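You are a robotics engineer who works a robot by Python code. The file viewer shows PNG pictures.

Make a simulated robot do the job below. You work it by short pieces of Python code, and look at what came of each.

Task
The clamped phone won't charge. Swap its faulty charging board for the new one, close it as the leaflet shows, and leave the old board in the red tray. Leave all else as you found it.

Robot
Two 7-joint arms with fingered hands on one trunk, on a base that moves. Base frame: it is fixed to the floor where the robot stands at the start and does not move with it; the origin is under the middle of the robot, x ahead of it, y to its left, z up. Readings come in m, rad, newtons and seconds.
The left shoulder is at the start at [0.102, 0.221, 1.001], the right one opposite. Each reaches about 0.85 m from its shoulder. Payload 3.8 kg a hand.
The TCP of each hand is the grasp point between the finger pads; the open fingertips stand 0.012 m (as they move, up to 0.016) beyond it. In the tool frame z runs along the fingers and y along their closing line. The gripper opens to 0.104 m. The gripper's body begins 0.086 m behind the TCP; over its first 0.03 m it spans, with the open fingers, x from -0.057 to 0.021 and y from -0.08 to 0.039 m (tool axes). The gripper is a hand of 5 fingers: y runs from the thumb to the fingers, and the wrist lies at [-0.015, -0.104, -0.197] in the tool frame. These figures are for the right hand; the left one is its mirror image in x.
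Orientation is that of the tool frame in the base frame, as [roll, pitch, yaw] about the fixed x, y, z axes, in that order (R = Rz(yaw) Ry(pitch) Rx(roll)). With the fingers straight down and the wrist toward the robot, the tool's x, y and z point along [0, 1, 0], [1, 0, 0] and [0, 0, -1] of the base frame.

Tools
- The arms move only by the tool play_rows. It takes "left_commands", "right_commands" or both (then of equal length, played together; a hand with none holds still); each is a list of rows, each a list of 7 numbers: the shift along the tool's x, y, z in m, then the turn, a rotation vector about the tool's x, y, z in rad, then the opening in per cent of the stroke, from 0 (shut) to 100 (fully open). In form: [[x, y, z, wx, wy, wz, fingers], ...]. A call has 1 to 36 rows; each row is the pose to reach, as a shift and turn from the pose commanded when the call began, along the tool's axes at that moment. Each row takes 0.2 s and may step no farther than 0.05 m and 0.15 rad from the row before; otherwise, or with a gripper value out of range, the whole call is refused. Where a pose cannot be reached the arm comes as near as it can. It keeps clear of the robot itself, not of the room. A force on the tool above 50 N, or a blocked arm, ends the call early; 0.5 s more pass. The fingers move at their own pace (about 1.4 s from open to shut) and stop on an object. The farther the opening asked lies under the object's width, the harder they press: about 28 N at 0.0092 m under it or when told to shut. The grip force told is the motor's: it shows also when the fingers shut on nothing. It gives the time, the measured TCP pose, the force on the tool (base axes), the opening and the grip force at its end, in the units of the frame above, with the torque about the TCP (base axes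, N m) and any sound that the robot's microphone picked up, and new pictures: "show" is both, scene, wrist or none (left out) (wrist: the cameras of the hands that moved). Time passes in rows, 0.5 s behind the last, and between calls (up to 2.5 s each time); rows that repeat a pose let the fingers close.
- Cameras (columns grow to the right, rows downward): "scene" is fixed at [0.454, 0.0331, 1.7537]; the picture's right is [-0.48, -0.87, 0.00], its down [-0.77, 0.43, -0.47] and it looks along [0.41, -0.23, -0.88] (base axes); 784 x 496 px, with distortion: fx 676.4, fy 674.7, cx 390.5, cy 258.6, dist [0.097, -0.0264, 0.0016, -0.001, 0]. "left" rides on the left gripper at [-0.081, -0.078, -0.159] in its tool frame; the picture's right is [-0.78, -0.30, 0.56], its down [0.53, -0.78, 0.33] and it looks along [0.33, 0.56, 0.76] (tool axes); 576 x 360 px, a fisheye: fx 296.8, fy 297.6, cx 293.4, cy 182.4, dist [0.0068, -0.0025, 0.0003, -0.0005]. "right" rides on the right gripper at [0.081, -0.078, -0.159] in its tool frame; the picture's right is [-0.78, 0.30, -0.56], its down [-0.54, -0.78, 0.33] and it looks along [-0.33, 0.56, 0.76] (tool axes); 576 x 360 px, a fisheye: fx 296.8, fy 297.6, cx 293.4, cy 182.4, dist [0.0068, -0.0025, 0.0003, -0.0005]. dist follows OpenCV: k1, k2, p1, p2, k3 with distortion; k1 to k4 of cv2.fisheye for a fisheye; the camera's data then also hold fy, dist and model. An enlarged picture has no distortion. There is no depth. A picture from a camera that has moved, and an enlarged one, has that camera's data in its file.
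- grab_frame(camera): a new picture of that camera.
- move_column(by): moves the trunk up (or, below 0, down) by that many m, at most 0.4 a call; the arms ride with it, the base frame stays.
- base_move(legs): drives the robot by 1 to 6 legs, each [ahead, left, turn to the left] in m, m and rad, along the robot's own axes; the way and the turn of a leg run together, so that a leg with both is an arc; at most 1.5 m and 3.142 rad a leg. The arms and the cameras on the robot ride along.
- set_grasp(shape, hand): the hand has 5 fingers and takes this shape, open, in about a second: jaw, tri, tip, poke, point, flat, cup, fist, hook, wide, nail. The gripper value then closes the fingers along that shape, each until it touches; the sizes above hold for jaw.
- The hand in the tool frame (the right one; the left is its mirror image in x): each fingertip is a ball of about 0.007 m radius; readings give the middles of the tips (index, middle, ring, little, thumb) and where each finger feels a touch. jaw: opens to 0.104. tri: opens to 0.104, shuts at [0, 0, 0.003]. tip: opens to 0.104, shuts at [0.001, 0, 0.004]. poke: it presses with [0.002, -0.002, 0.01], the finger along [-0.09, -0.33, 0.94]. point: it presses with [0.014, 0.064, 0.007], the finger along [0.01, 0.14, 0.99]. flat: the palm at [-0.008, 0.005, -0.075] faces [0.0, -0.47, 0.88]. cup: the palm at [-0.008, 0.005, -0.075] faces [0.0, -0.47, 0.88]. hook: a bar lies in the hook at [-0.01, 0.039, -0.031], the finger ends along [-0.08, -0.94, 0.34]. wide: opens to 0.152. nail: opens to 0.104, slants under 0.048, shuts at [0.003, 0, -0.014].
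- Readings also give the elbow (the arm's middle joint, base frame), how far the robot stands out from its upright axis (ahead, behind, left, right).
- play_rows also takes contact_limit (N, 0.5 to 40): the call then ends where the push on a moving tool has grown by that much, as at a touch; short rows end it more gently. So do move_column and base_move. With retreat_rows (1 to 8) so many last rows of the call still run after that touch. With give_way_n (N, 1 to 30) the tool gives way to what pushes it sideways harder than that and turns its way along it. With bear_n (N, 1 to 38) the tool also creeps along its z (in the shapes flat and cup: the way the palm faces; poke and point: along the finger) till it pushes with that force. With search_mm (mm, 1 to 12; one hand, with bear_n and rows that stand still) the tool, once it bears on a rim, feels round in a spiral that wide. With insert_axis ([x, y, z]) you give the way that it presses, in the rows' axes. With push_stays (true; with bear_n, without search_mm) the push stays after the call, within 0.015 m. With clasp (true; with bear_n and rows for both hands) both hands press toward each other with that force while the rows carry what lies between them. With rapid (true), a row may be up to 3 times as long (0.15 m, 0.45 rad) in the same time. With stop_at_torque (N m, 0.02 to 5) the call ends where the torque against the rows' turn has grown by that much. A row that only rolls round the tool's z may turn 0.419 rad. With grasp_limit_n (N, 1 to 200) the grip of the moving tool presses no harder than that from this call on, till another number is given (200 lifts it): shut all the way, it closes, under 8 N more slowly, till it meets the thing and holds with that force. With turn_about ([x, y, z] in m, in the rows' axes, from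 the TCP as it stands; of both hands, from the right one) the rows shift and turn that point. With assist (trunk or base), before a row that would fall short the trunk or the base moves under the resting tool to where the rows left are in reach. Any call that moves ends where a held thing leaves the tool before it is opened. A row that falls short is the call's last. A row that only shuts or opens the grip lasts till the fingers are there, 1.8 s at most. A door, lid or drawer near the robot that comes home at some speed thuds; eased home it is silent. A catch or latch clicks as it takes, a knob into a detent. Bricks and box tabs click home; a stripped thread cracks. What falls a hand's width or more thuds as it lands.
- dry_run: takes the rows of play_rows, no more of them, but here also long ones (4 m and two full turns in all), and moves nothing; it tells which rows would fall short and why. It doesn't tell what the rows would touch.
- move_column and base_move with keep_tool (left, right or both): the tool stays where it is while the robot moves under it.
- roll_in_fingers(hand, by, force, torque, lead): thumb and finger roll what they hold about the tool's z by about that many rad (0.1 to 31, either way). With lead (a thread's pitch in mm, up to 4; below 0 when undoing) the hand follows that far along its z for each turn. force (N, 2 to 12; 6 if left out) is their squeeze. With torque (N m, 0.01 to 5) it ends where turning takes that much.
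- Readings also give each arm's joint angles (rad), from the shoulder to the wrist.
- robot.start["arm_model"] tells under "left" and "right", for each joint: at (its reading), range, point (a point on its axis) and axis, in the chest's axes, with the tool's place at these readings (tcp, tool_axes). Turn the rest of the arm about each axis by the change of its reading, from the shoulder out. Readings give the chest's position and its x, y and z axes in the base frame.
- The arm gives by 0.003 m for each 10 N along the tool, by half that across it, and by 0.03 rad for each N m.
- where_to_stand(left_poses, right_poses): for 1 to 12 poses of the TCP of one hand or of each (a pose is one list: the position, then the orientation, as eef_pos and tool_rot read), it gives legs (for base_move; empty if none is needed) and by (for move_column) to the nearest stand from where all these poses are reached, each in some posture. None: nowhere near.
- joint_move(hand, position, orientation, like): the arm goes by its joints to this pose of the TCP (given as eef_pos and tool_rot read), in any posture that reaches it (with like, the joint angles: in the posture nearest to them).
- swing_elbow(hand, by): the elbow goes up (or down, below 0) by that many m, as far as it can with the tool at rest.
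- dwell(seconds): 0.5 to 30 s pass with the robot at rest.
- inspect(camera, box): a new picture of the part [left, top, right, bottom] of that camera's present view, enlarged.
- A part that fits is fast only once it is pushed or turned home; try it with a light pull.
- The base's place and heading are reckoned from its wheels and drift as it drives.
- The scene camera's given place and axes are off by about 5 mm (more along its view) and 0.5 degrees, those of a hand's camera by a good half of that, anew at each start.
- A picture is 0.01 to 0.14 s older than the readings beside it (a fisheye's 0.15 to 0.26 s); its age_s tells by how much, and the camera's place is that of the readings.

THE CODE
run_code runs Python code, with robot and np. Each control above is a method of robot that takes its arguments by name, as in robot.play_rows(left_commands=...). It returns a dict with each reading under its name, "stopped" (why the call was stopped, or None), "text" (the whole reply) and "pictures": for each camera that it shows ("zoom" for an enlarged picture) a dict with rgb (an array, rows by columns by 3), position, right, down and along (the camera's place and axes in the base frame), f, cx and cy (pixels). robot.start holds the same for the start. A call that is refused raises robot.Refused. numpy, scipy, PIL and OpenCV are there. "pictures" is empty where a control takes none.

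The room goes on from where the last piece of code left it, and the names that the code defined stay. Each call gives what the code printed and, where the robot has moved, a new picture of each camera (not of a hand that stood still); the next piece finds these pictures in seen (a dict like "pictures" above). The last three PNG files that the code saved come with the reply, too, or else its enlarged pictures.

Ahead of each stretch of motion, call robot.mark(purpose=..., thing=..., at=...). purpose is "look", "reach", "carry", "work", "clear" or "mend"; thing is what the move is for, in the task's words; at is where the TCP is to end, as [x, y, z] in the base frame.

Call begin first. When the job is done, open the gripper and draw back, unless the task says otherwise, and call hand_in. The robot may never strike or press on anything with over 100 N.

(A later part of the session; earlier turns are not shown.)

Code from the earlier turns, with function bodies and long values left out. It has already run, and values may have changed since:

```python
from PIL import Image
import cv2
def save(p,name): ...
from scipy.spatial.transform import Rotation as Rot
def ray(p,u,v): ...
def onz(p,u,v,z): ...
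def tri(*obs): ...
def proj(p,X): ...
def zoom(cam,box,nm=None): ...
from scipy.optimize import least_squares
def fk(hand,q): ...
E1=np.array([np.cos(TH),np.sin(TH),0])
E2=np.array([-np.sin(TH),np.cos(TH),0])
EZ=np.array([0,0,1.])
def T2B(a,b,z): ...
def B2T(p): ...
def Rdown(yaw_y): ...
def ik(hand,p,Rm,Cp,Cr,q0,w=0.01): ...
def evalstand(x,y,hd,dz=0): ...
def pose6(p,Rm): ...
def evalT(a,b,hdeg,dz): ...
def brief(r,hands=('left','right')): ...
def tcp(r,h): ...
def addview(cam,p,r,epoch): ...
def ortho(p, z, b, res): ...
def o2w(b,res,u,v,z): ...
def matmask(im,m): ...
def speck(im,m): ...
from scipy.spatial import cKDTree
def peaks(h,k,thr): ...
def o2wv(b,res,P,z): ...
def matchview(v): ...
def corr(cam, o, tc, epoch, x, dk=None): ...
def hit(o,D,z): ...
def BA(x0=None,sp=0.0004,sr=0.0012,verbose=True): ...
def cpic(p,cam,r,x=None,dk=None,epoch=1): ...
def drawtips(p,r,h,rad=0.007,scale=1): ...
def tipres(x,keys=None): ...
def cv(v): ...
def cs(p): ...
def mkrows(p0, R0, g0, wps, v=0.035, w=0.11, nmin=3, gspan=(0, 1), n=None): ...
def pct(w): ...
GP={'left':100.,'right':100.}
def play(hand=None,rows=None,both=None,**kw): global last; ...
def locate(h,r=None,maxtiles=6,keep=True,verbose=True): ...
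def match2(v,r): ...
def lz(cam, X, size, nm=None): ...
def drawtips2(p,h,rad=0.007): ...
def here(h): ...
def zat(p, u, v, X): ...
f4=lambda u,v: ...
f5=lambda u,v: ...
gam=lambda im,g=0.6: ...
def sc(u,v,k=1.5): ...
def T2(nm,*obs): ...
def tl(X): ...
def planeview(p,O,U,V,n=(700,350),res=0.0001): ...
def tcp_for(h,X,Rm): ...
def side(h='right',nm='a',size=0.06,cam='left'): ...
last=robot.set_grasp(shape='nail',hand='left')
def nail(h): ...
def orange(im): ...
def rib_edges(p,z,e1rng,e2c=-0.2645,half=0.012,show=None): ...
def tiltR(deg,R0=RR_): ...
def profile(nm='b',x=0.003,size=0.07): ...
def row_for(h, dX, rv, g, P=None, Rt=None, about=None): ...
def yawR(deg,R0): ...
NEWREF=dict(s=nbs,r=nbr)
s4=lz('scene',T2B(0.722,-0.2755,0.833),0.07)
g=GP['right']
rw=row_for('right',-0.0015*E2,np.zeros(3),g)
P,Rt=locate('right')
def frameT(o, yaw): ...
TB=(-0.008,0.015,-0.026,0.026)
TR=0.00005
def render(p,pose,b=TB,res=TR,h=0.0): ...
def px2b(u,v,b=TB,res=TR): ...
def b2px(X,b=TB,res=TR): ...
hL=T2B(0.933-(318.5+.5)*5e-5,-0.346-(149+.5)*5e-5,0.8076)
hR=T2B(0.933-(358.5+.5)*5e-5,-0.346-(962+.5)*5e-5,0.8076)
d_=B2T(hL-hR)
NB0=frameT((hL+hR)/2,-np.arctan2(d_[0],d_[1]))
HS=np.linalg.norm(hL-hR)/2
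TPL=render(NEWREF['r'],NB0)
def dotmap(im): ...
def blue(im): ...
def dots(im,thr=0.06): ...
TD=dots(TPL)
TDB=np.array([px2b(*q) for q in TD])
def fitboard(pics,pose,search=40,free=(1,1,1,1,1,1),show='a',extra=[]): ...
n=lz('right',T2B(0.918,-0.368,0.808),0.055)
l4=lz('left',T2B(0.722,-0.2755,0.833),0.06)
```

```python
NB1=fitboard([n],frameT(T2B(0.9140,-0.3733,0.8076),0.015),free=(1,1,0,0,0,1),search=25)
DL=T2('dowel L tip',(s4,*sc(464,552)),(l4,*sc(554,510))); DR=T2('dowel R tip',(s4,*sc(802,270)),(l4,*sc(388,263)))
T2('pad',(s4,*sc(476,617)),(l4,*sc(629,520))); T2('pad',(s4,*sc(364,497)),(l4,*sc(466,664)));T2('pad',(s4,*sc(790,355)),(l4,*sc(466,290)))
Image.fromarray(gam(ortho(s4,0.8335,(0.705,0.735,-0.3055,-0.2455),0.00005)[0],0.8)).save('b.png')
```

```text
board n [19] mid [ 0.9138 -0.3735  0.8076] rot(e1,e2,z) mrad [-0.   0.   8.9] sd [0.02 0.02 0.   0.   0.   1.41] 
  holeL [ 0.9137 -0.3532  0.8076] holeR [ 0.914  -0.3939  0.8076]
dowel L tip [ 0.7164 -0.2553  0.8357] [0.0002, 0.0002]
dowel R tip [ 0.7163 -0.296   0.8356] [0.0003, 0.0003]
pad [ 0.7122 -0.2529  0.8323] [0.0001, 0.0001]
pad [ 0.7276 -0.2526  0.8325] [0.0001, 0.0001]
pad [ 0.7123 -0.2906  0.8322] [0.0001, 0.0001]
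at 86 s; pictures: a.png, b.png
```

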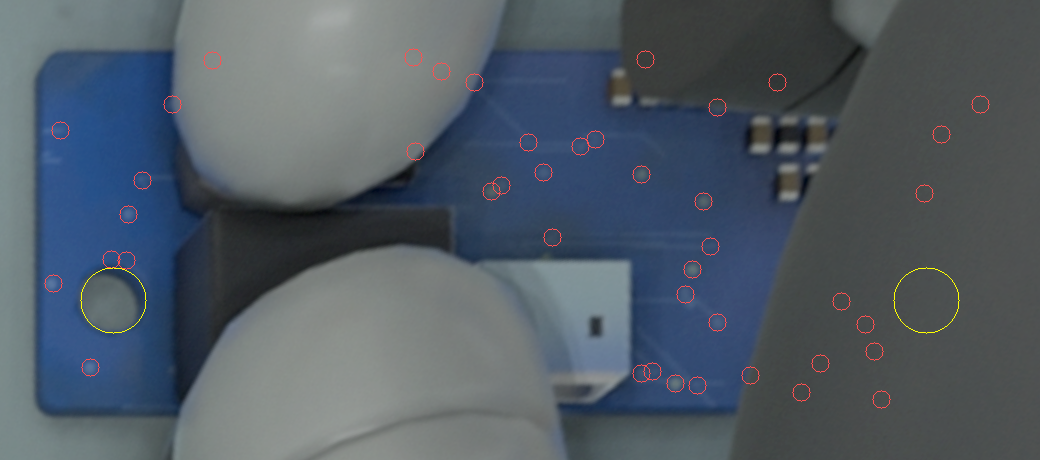

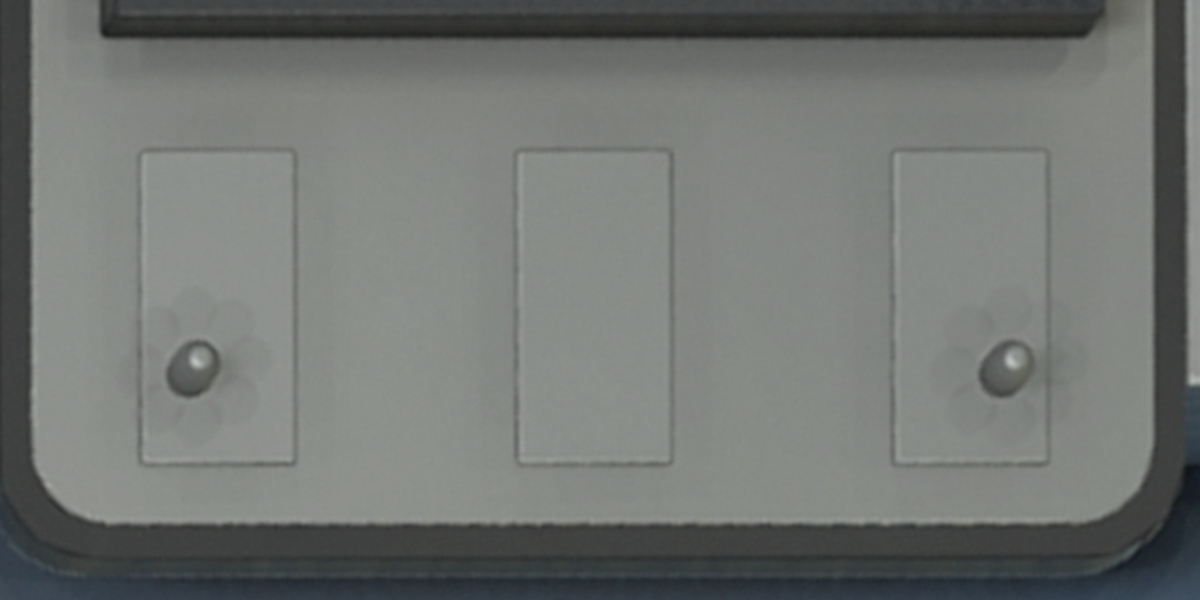

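```python
BSEAT=frameT(T2B(0.7165,-0.27555,0.8334),0.0)
def hand_for(h,obj,goal,PR=None):
    # hand pose that takes the object from pose obj to pose goal
    P,Rt=here(h) if PR is None else PR
    Rw=goal[1]@obj[1].T
    return goal[0]+Rw@(P-obj[0]),Rw@Rt
def inhand(h,obj):
    P,Rt=here(h); return Rt.T@(obj[0]-P),Rt.T@obj[1]
def fromhand(h,rel):
    P,Rt=here(h); return P+Rt@rel[0],Rt@rel[1]
BREL=inhand('right',NB1)
Pg,Rg=hand_for('right',NB1,BSEAT); print(B2T(Pg))
robot.mark(purpose='carry',thing='the new charging board',at=list(map(float,Pg)))
p0,R0_=here('right')
rows=mkrows(p0,R0_,0,[(p0+0.06*EZ,R0_,0),(Pg+0.04*EZ+0.01*E1-0.005*E2,Rg,0),(Pg+0.011*EZ,Rg,0)],v=0.026)
d=robot.dry_run(right_commands=rows)['text']; print(len(rows),d.split('\n')[0])
play('right',rows); print(last['right_fingertips'],last.get('right_touch'))
P,Rt=locate('right'); locate('left',keep=False)
def boardnow(show='a',search=40):
    g=fromhand('right',BREL)
    pr=lz('right',g[0]+0.004*E2+0.003*E1,0.055); pl_=lz('left',g[0]+0.003*E1,0.04)
    return fitboard([pr,pl_],g,show=show,search=search),pr,pl_
NB2,pr2,pl2=boardnow()
a,b=side('right',size=0.07,nm='b')
```

```text
[ 0.7194 -0.2655  0.8225]
14 every row is in reach
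stopped: None t 89.5
right T [ 0.7203 -0.2647  0.8336] B [0.7614, -0.0959, 0.8336] rot [3.073, -0.001, 1.746] F [1.0, 0.1, 0.3] M [0.03, -0.02, -0.01] w 0.0022 gf 10.2 elb [ 0.3195 -0.4136  0.9276]
TEXT: ["right joints allow a turn about the tool's z of: [1.396, -3.84]"]
[[0.0057, 0.0057, -0.0132], [-0.0077, -0.0023, -0.0583], [-0.0246, -0.0035, -0.066], [-0.0369, -0.0053, -0.071], [0.0032, -0.012, -0.0153]] [[0.0055, 0.0009, -0.0081], None, None, None, [0.004, -0.0078, -0.0082]]
locate right n [74, 30, 17, 11, 31] dk [-1.14 -1.2   0.79  1.33 -2.39  2.96] sd [0.02 0.02 0.03] med 0.2 TCP [ 0.7211 -0.2673  0.8366] rot err(T,mrad) [ -2.1 -69.6 -50.9]
locate left n [56, 27, 10] dk [-0.31  0.73  0.98 -1.72 -1.56  1.87] sd [0.02 0.05 0.08] med 0.15 TCP [ 0.7943 -0.124   0.8254] rot err(T,mrad) [-0.7 -5.2 -3.9]
board n [4, 1] mid [ 0.7197 -0.2769  0.8466] rot(e1,e2,z) mrad [ 15.2 -31.9  11.9] sd [ 0.12  0.16  0.2   8.3  14.34  5.64] 
  holeL [ 0.7194 -0.2566  0.8469] holeR [ 0.7199 -0.2973  0.8463]
at 90 s; pictures: scene, right, a.png, b.png
```

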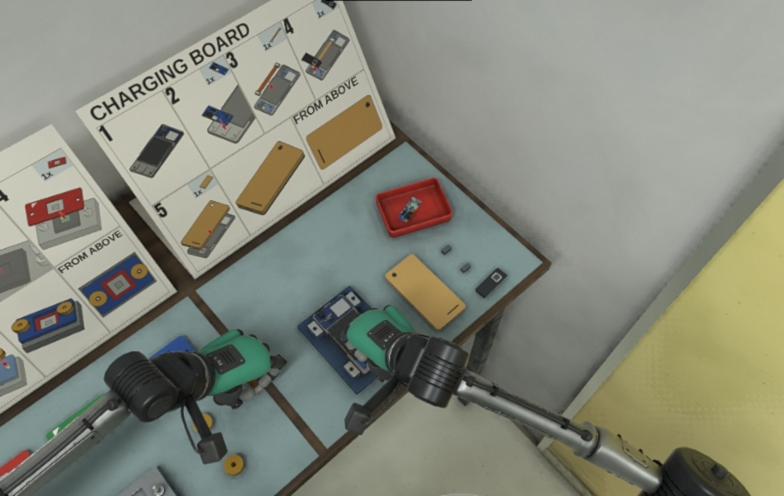

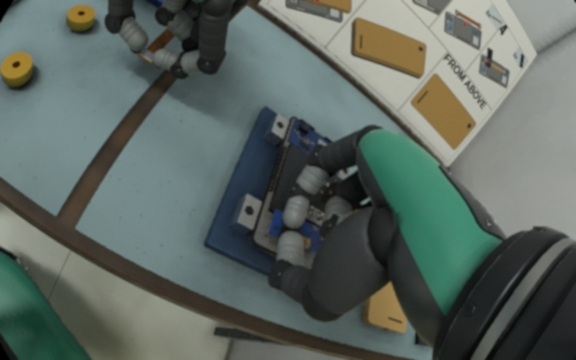

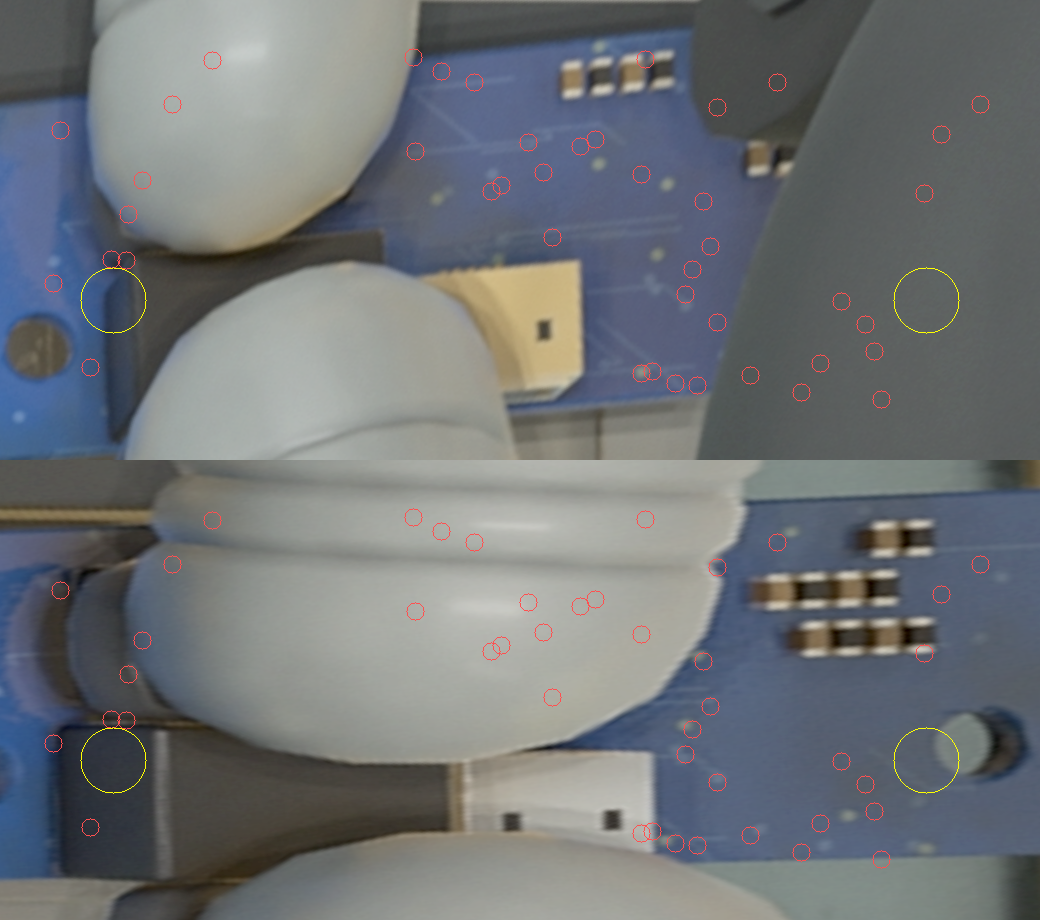

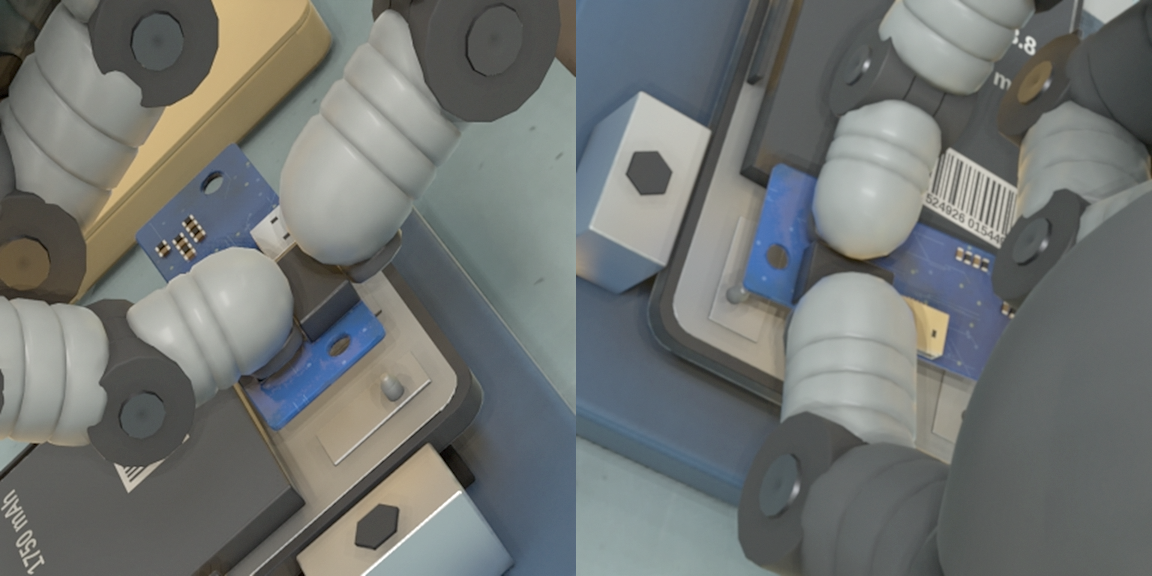

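```python
def viaview(p,pose,u,v):
    return (p,*proj(p,pose[0]+pose[1]@px2b(u,v))[0])
def solvepose(ex,pose):
    o0,A0=pose
    def res(x):
        An=A0@Rot.from_rotvec(x[3:]).as_matrix(); on=o0+x[:3]; out=[]
        for p,u,v,Xb in ex:
            c,dv=ray(p,u,v); w=on+An@np.array(Xb)-c; out.append((w-dv*(w@dv))*1000)
        return np.concatenate(out+[x[3:]*0.2])
    s=least_squares(res,np.zeros(6),x_scale=[.001]*3+[.03]*3)
    print('res mm',np.round(np.linalg.norm(s.fun[:-3].reshape(-1,3),axis=1),2))
    return o0+s.x[:3],A0@Rot.from_rotvec(s.x[3:]).as_matrix()
ex=[(*viaview(pr2,NB2,*q),px2b(*t)) for q,t in [((39,347),(113,300)),((599,163),(641,174)),((667,184),(703,201)),((437,198),(491,191)),((657,254),(692,269)),((600,47),(645,59)),((19,416),(90,367))]]
ex+=[(*viaview(pl2,NB2,*q),px2b(*t)) for q,t in [((980,283),(926,300)),((849,356),(820,363)),((790,72),(777,82)),((685,266),(692,269)),((926,388),(881,399))]]
ex+=[(a,341,345,[0,HS,0]),(a,213,182,[0,-HS,0])]
NB2=solvepose(ex,NB2)
pl2=lz('left',NB2[0]+0.003*E1,0.055)
NB2=fitboard([pr2,pl2],NB2,search=12); BREL=inhand('right',NB2)
```

```text
res mm [0.11 0.01 0.05 0.03 0.04 0.06 0.07 0.2  0.08 0.06 0.09 0.07 0.14 0.07]
board n [18, 16] mid [ 0.7195 -0.2745  0.8466] rot(e1,e2,z) mrad [-123.6  -48.5   47.8] sd [0.02 0.03 0.03 1.32 3.99 0.98] 
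  holeL [ 0.7186 -0.2544  0.844 ] holeR [ 0.7204 -0.2947  0.8491]
at 90 s; pictures: a.png
```

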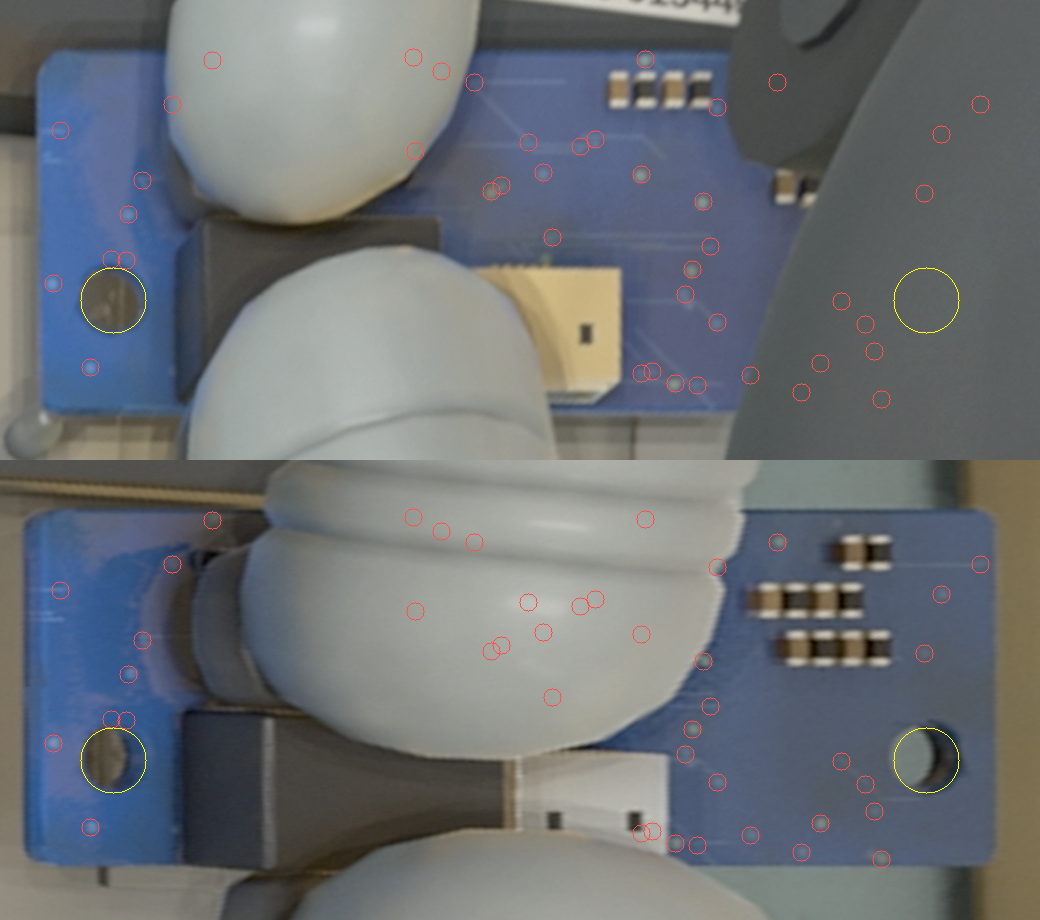

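```python
def bgoal(dz,pitch=-0.02):
    return BSEAT[0]+dz*EZ,Rot.from_rotvec(pitch*E2).as_matrix()@BSEAT[1]
def moveobj(h,obj,goal,n=None,gain=1.0,**kw):
    P,Rt=here(h); rv=Rot.from_matrix(goal[1]@obj[1].T).as_rotvec()*gain; dX=(goal[0]-obj[0])
    if n is None: n=int(max(2,np.ceil(max(np.linalg.norm(dX)/0.004,np.linalg.norm(rv)/0.04))))
    s=[0.5-0.5*np.cos(np.pi*(i+1)/n) for i in range(n)]
    print('move',np.round(B2T(dX)*1000,2),np.round(B2T(rv)*1000,1))
    return play(h,[row_for(h,dX*t,rv*t,GP[h],about=obj[0]) for t in s],**kw)
def lookboard(search=25):
    global NB2,BREL,pr2,pl2
    locate('right'); locate('left',keep=False,verbose=False)
    g=fromhand('right',BREL); print('pred',B2T(g[0]))
    pr2=lz('right',g[0]+0.004*E2+0.003*E1,0.055); pl2=lz('left',g[0]+0.003*E1,0.055)
    NB2=fitboard([pr2,pl2],g,search=search); BREL=inhand('right',NB2)
    print('  errL',np.round(B2T(NB2[0]+NB2[1][:,1]*HS-(BSEAT[0]+HS*E2))*1000,2),'errR',np.round(B2T(NB2[0]-NB2[1][:,1]*HS-(BSEAT[0]-HS*E2))*1000,2))
    Image.fromarray(gam(np.hstack([pl2['rgb'],pr2['rgb']]),0.7)).save('b.png')
moveobj('right',NB2,bgoal(0.0065),n=5); lookboard()
```

```text
move [-3.   -1.   -6.66] [124.1  28.5 -46.6]
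stopped: None t 90.9
right T [ 0.7169 -0.2652  0.8284] B [0.7582, -0.0971, 0.8284] rot [3.111, -0.12, 1.696] F [-0.6, 0.5, 0.9] M [0.02, -0.02, -0.01] w 0.0022 gf 9.5 elb [ 0.3118 -0.4091  0.9245]
TEXT: ["right joints allow a turn about the tool's z of: [1.047, -3.665]"]
locate right n [75, 19, 25, 26] dk [-1.36 -2.52  1.83  0.15 -0.85  1.68] sd [0.03 0.02 0.07] med 0.23 TCP [ 0.7169 -0.266   0.8301] rot err(T,mrad) [ 116.6  -38.8 -101.4]
pred [ 0.7152 -0.2743  0.8392]
board n [19, 0] mid [ 0.7152 -0.274   0.8378] rot(e1,e2,z) mrad [ 8.  14.6 13.3] sd [0.17 0.17 0.37 5.53 5.49 2.59] 
  holeL [ 0.715  -0.2537  0.838 ] holeR [ 0.7155 -0.2944  0.8376]
  errL [-1.52  1.52  4.57] errR [-0.98  1.52  4.24]
at 91 s; pictures: scene, right, a.png, b.png
```

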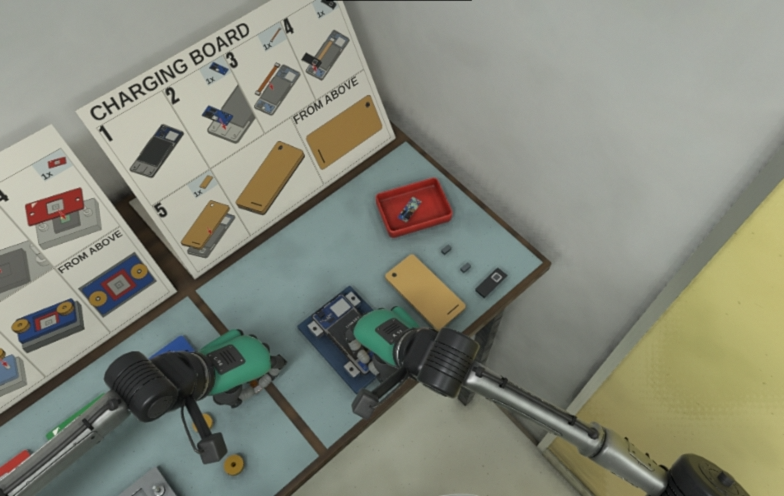

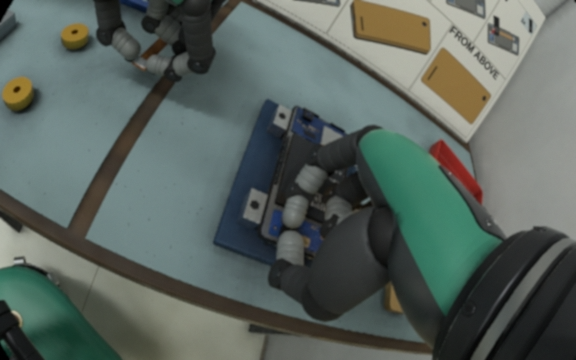

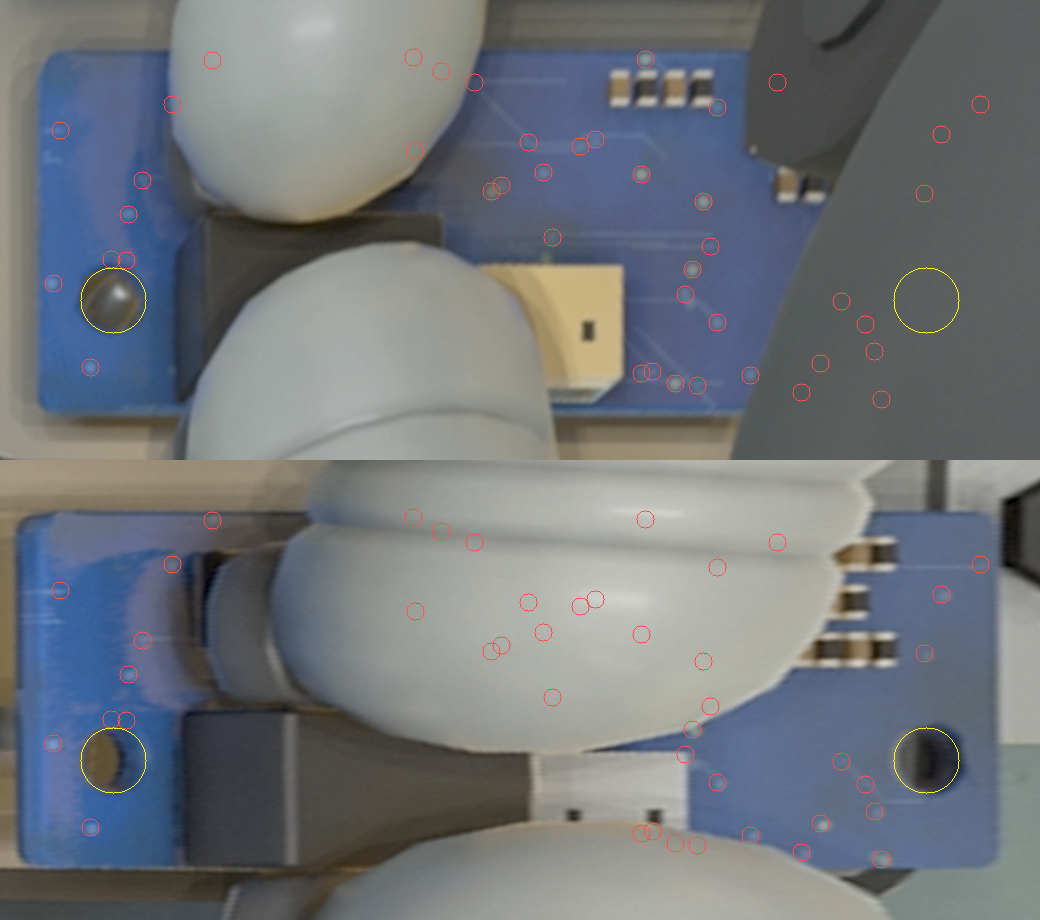

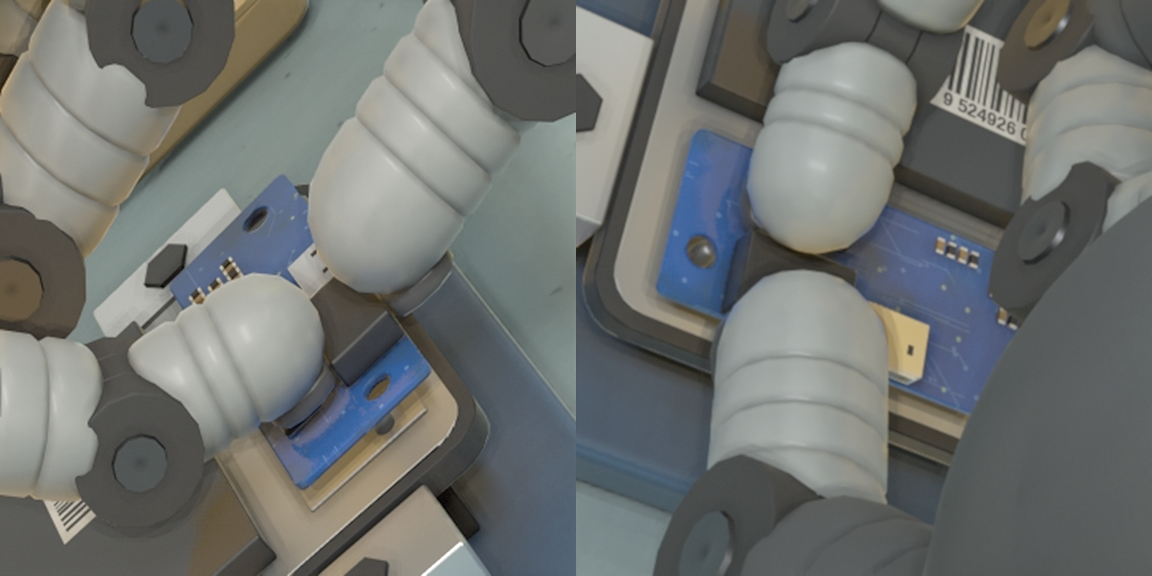

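```python
def fitboard2(pics,pose,**kw): return fitboard(pics,pose,**kw)
def dots(im,thr=0.06):
    h=dotmap(im); bl=cv2.morphologyEx(blue(im).astype(np.uint8),cv2.MORPH_CLOSE,np.ones((17,17),np.uint8))
    bl=cv2.erode(bl,np.ones((11,11),np.uint8))>0
    pk=peaks(h,bl,thr); out=[]
    for u,v,s in pk:
        u_,v_=int(u),int(v)
        H=np.array([[h[v_,u_+3]+h[v_,u_-3]-2*h[v_,u_],(h[v_+3,u_+3]+h[v_-3,u_-3]-h[v_+3,u_-3]-h[v_-3,u_+3])/4],[0,h[v_+3,u_]+h[v_-3,u_]-2*h[v_,u_]]]); H[1,0]=H[0,1]
        ev=np.linalg.eigvalsh(H)
        if ev[1]<0 and ev[1]/ev[0]>0.2: out.append((u,v))
    return np.array(out).reshape(-1,2)
NB2=fitboard([pr2,pl2],NB2,search=10,show=None); BREL=inhand('right',NB2)
goal=(BSEAT[0]+(NB2[0][2]-BSEAT[0][2])*EZ,Rot.from_rotvec(0.0*E2).as_matrix()@BSEAT[1])
moveobj('right',NB2,goal,n=2); lookboard(search=20)
```

```text
board n [21, 13] mid [ 0.7152 -0.274   0.8379] rot(e1,e2,z) mrad [ 7.5 16.3 12.5] sd [0.02 0.02 0.03 1.05 3.31 0.82] 
  holeL [ 0.7149 -0.2536  0.8381] holeR [ 0.7154 -0.2943  0.8378]
move [ 1.31 -1.57  0.  ] [ -7.5 -16.3 -12.5]
stopped: None t 91.8
right T [ 0.7203 -0.2666  0.828 ] B [0.7618, -0.0977, 0.828] rot [3.092, -0.117, 1.682] F [-0.1, 0.8, -0.2] M [0.0, 0.01, 0.01] w 0.0022 gf 10.3 elb [ 0.3106 -0.407   0.9201]
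TEXT: ["right joints allow a turn about the tool's z of: [1.047, -3.665]"]
locate right n [71, 26, 23, 27] dk [ 0.05  3.49  1.55 -1.12 -1.27  2.93] sd [0.03 0.02 0.07] med 0.18 TCP [ 0.7189 -0.2675  0.8309] rot err(T,mrad) [ 114.7  -52.7 -117.1]
pred [ 0.717  -0.2754  0.8388]
board n [20, 12] mid [ 0.7178 -0.2757  0.8385] rot(e1,e2,z) mrad [ 3.1  3.6 -5.1] sd [0.02 0.03 0.04 1.29 4.29 1.27] 
  holeL [ 0.7179 -0.2554  0.8386] holeR [ 0.7177 -0.2961  0.8385]
  errL [ 1.42 -0.18  5.21] errR [ 1.21 -0.18  5.08]
at 92 s; pictures: scene, right, a.png, b.png
```

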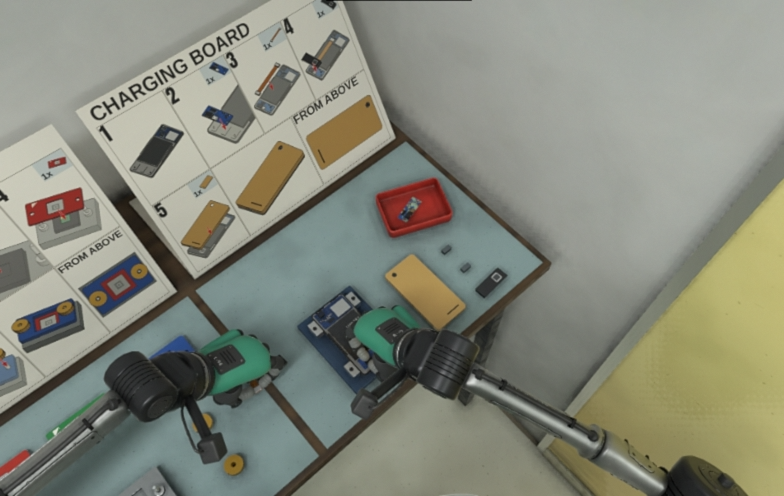

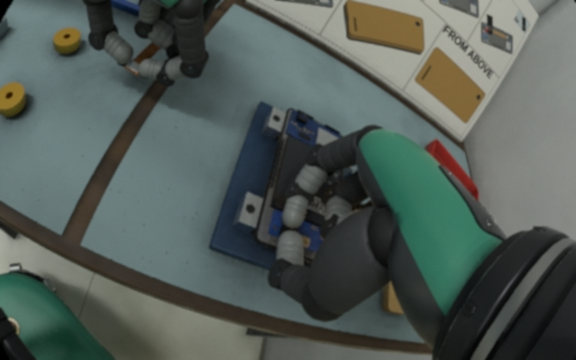

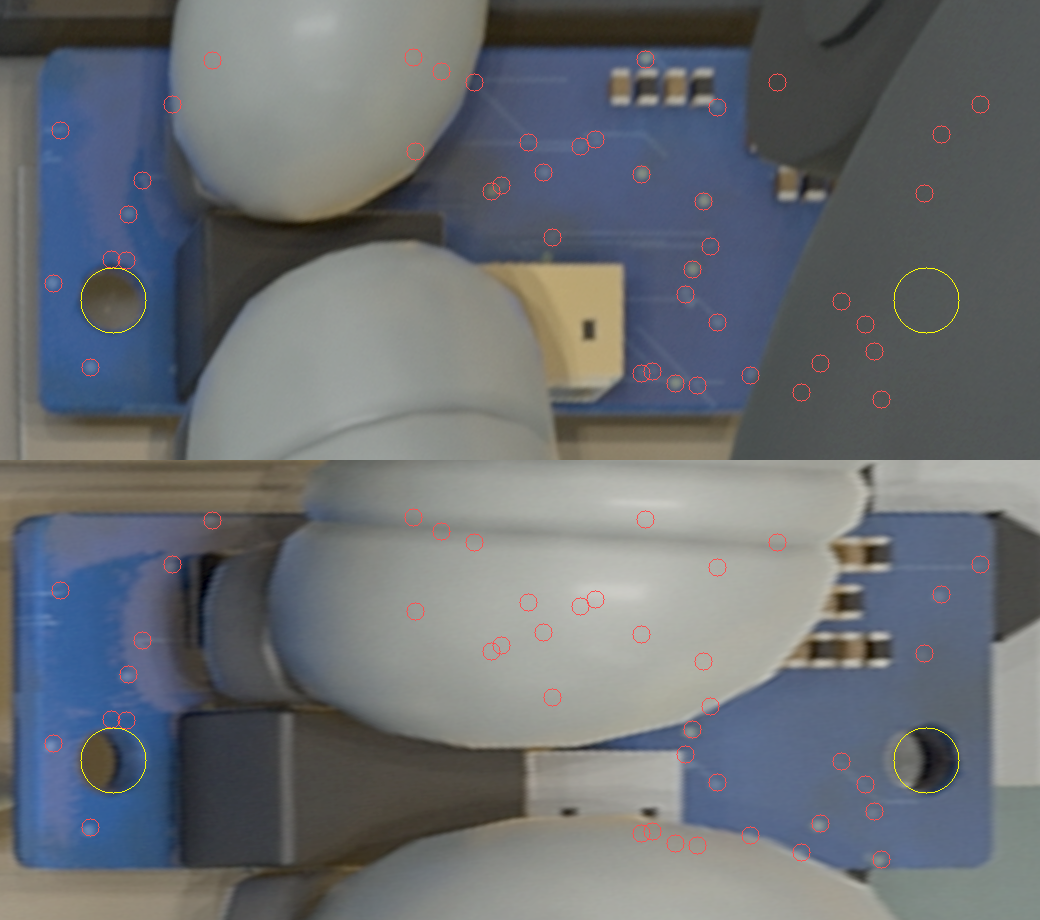

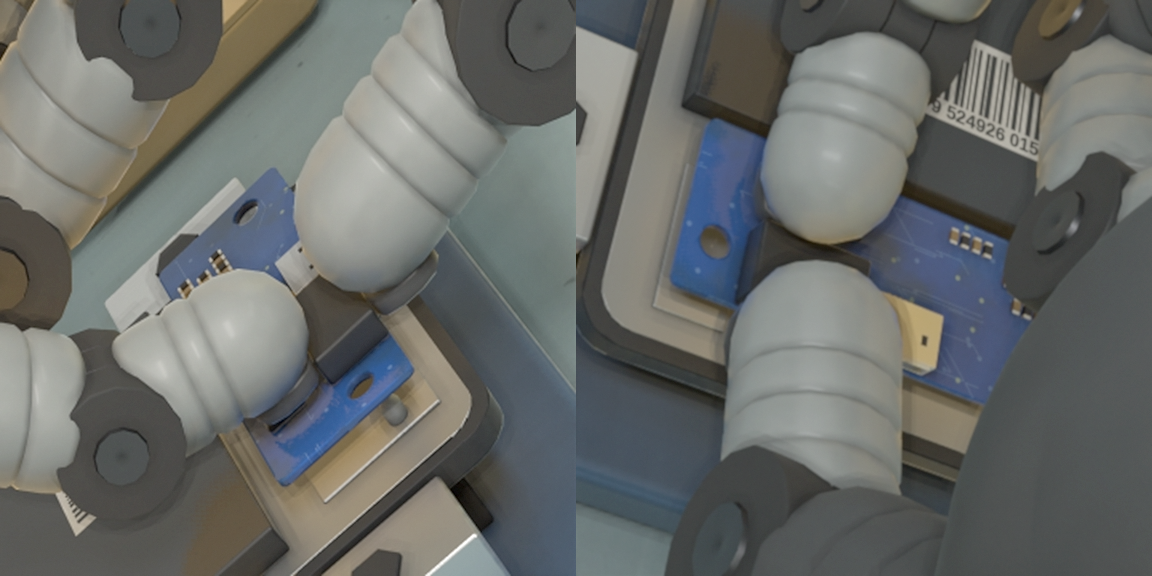

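```python
goal=(BSEAT[0]+0.0034*EZ+0.0002*E1+0.00018*(-E2),NB2[1])
moveobj('right',NB2,goal,n=2); lookboard(search=20)
```

```text
move [-1.12 -0.   -1.74] [0. 0. 0.]
stopped: None t 92.7
right T [ 0.7196 -0.2672  0.8263] B [0.7613, -0.0985, 0.8263] rot [3.092, -0.117, 1.682] F [-0.1, -0.1, 0.3] M [0.01, 0.02, 0.02] w 0.0019 gf 9.9 elb [ 0.3099 -0.4131  0.9234]
TEXT: ["right joints allow a turn about the tool's z of: [1.047, -3.665]"]
locate right n [78, 24, 25, 13] dk [-2.37 -1.1   0.86 -1.09 -0.07  4.04] sd [0.03 0.02 0.07] med 0.18 TCP [ 0.7185 -0.2671  0.8303] rot err(T,mrad) [ 111.5  -56.9 -117.5]
pred [ 0.7174 -0.2752  0.838 ]
board n [3, 2] mid [ 0.7163 -0.2736  0.8396] rot(e1,e2,z) mrad [  0.3  71.2 -50.7] sd [ 0.07  0.08  0.14  5.27 16.27  3.27] 
  holeL [ 0.7174 -0.2533  0.8396] holeR [ 0.7153 -0.2939  0.8396]
  errL [0.87 1.91 6.16] errR [-1.19  1.96  6.22]
at 93 s; pictures: scene, a.png, b.png
```

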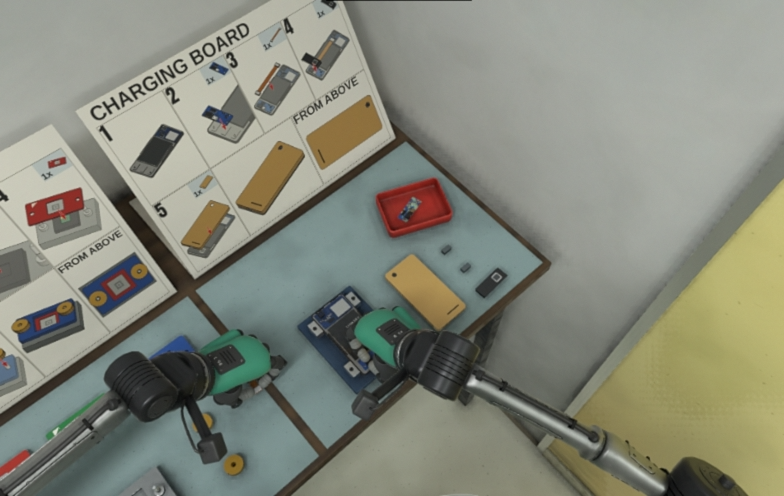

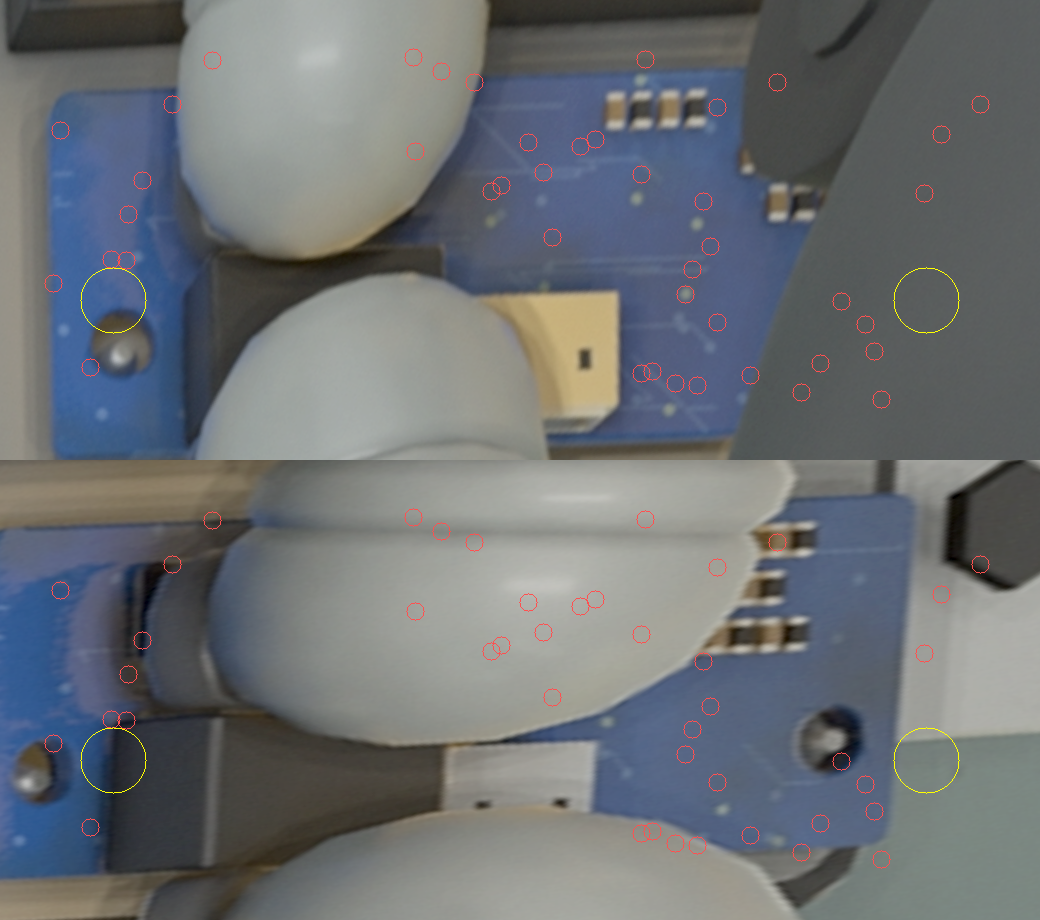

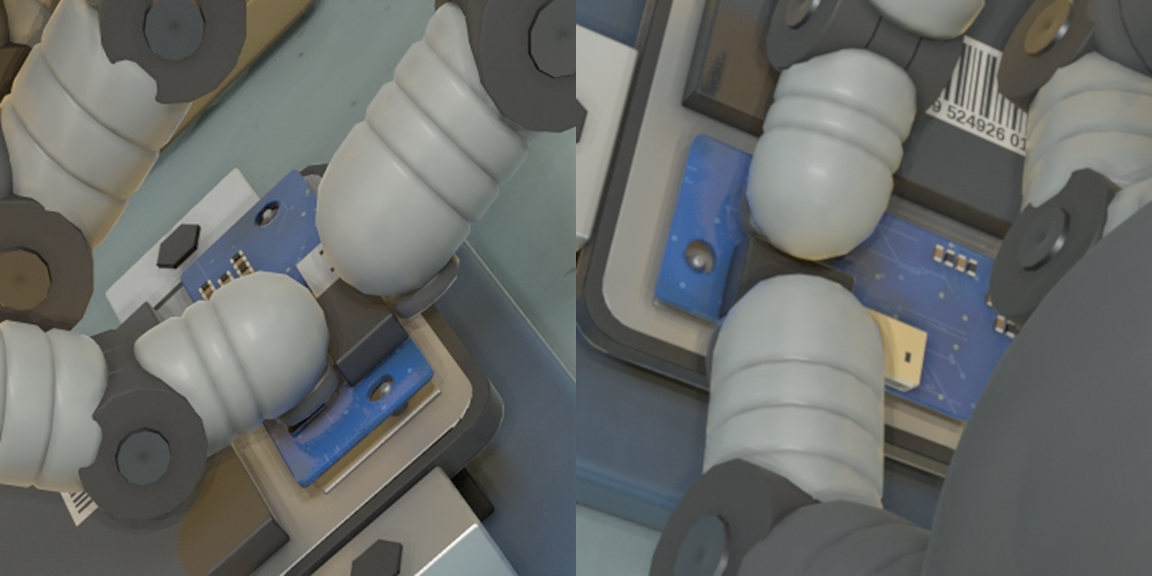

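```python
NB2=fitboard([pr2,pl2],(BSEAT[0]+0.0031*EZ,BSEAT[1]),search=25); BREL=inhand('right',NB2)
e=(BSEAT[0]-NB2[0]); print(B2T(e)*1000)
assert np.linalg.norm(e[:2])<0.001
robot.mark(purpose='work',thing='the new charging board',at=list(map(float,here('right')[0]-0.0035*EZ)))
rows=[row_for('right',-EZ*d+e*[1,1,0]*0.5,np.zeros(3),0) for d in np.arange(0.001,0.0061,0.001)]
play('right',rows,contact_limit=2.5); print(last.get('right_touch'))
locate('right'); locate('left',keep=False,verbose=False)
pr2=lz('right',BSEAT[0]+0.004*E2+0.003*E1,0.055); pl2=lz('left',BSEAT[0]+0.003*E1,0.055)
NB2=fitboard([pr2,pl2],BSEAT,search=25)
Image.fromarray(gam(np.hstack([pl2['rgb'],pr2['rgb']]),0.7)).save('b.png')
```

```text
board n [19, 13] mid [ 0.7167 -0.2754  0.8359] rot(e1,e2,z) mrad [  6.9  -0.8 -11.9] sd [0.02 0.02 0.03 1.07 3.49 0.84] 
  holeL [ 0.7169 -0.2551  0.836 ] holeR [ 0.7165 -0.2958  0.8357]
[-0.2072 -0.1287 -2.4856]
stopped: stopped in row 4 (right hand): the force on the tool changed by as much as was asked; the commanded pose now lies on the row's line, as far along as the tool got t 94.0
right T [ 0.7183 -0.2661  0.8241] B [0.7598, -0.0977, 0.8241] rot [3.092, -0.117, 1.682] F [0.2, 0.7, 1.2] M [0.05, 0.0, 0.03] w 0.0019 gf 10.4 elb [ 0.3071 -0.4074  0.9238]
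TEXT: ["right joints allow a turn about the tool's z of: [1.047, -3.665]", "stopped in row 4 (right hand): the force on the tool changed by as much as was asked; the commanded pose now lies on the row's line, as far along as the tool got"]
[[0.0068, 0.0004, -0.0079], None, None, None, [0.0048, -0.007, -0.0072]]
locate right n [79, 24, 24, 9] dk [ 1.09  0.94  1.09 -0.97 -0.94  0.5 ] sd [0.03 0.02 0.07] med 0.12 TCP [ 0.7172 -0.2668  0.8246] rot err(T,mrad) [ 115.2  -55.4 -117.4]
board n [18, 13] mid [ 0.7162 -0.2761  0.8336] rot(e1,e2,z) mrad [-0.9  0.5 -9.8] sd [0.02 0.03 0.03 1.11 3.68 0.84] 
  holeL [ 0.7164 -0.2557  0.8336] holeR [ 0.716  -0.2964  0.8336]
at 94 s; pictures: scene, a.png, b.png
```

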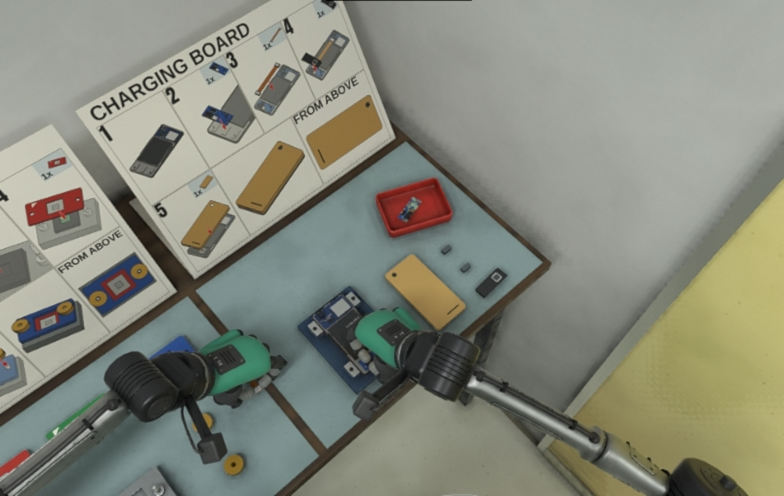

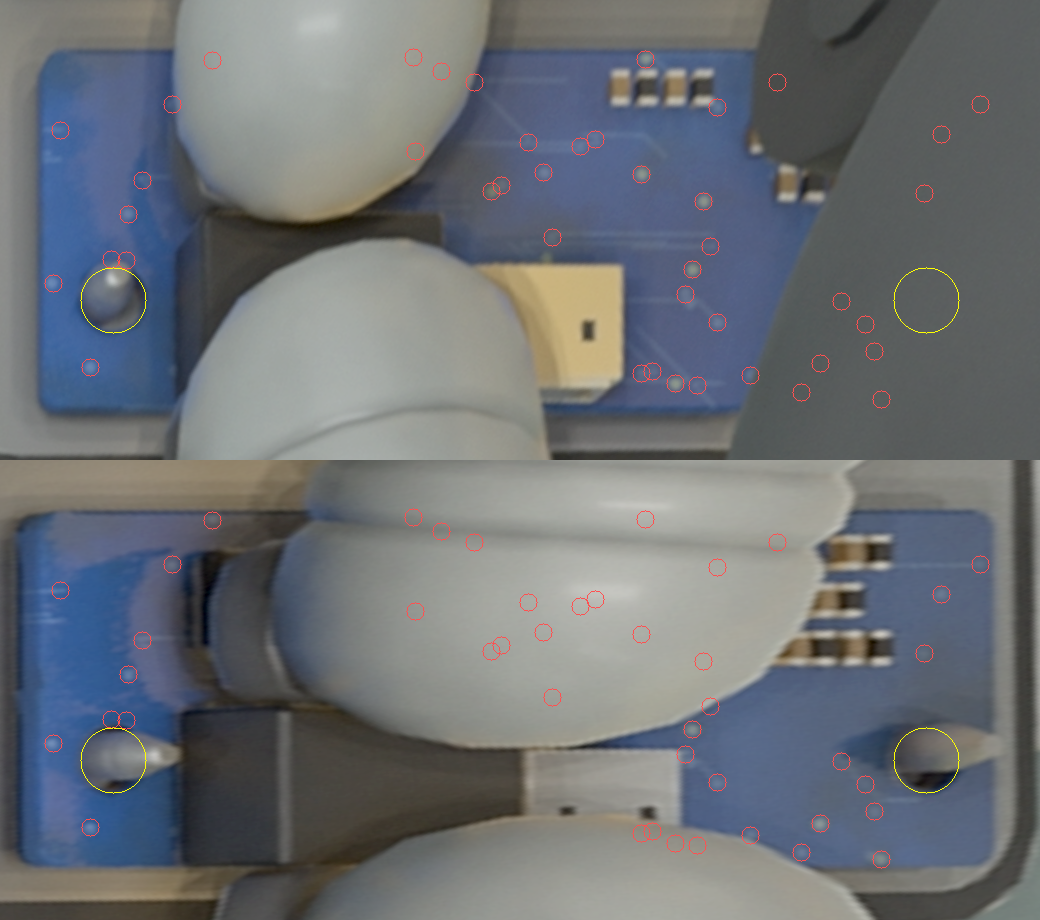

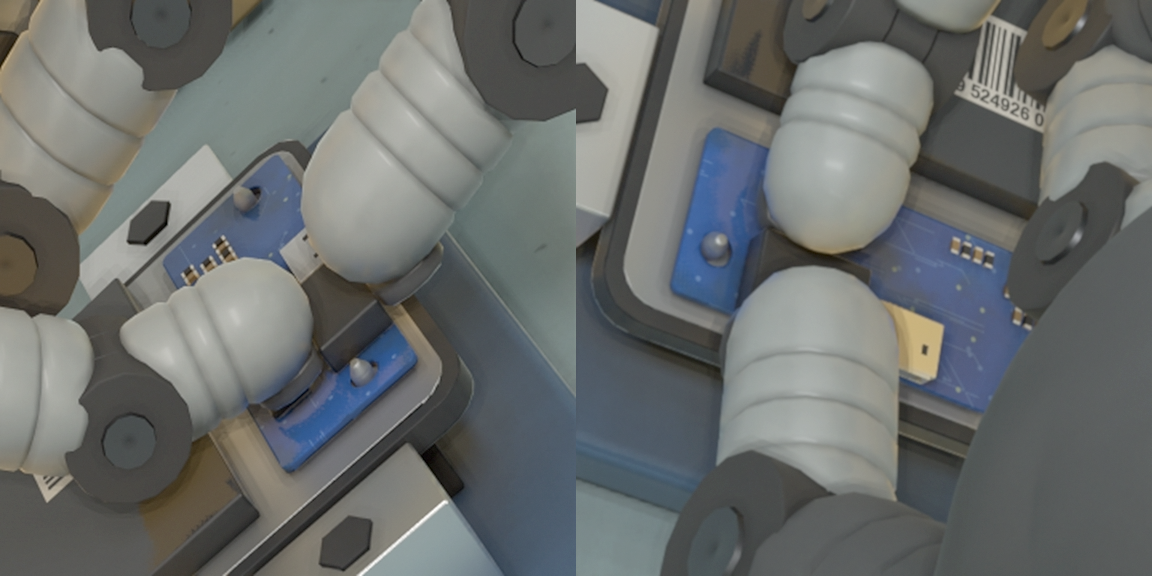

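```python
rw=row_for('right',0.0004*E1+0.0005*E2,0.006*EZ,0,about=NB2[0])
play('right',[rw]*4,bear_n=5); print(last.get('right_touch'))
locate('right'); locate('left',keep=False,verbose=False)
pr2=lz('right',BSEAT[0]+0.004*E2+0.003*E1,0.055); pl2=lz('left',BSEAT[0]+0.003*E1,0.055)
NB2=fitboard([pr2,pl2],BSEAT,search=20)
```

```text
stopped: None t 95.0
right T [ 0.7186 -0.2661  0.8239] B [0.76, -0.0976, 0.8239] rot [3.091, -0.117, 1.689] F [-1.0, -0.5, 5.3] M [0.01, -0.02, -0.02] w 0.0024 gf 10.0 elb [ 0.3065 -0.4113  0.925 ]
TEXT: ["right joints allow a turn about the tool's z of: [1.047, -3.665]"]
[[0.007, 0.0014, -0.0073], None, None, None, [0.0033, -0.0067, -0.0077]]
locate right n [76, 23, 23, 11] dk [ 0.82  1.47  1.18 -1.24 -1.13  1.31] sd [0.03 0.02 0.07] med 0.15 TCP [ 0.7171 -0.2669  0.8252] rot err(T,mrad) [ 115.2  -55.5 -110.4]
board n [18, 14] mid [ 0.7164 -0.276   0.8336] rot(e1,e2,z) mrad [-1.   0.8 -7.5] sd [0.02 0.03 0.03 1.08 3.44 0.85] 
  holeL [ 0.7165 -0.2557  0.8336] holeR [ 0.7162 -0.2964  0.8336]
at 95 s; pictures: scene, a.png
```

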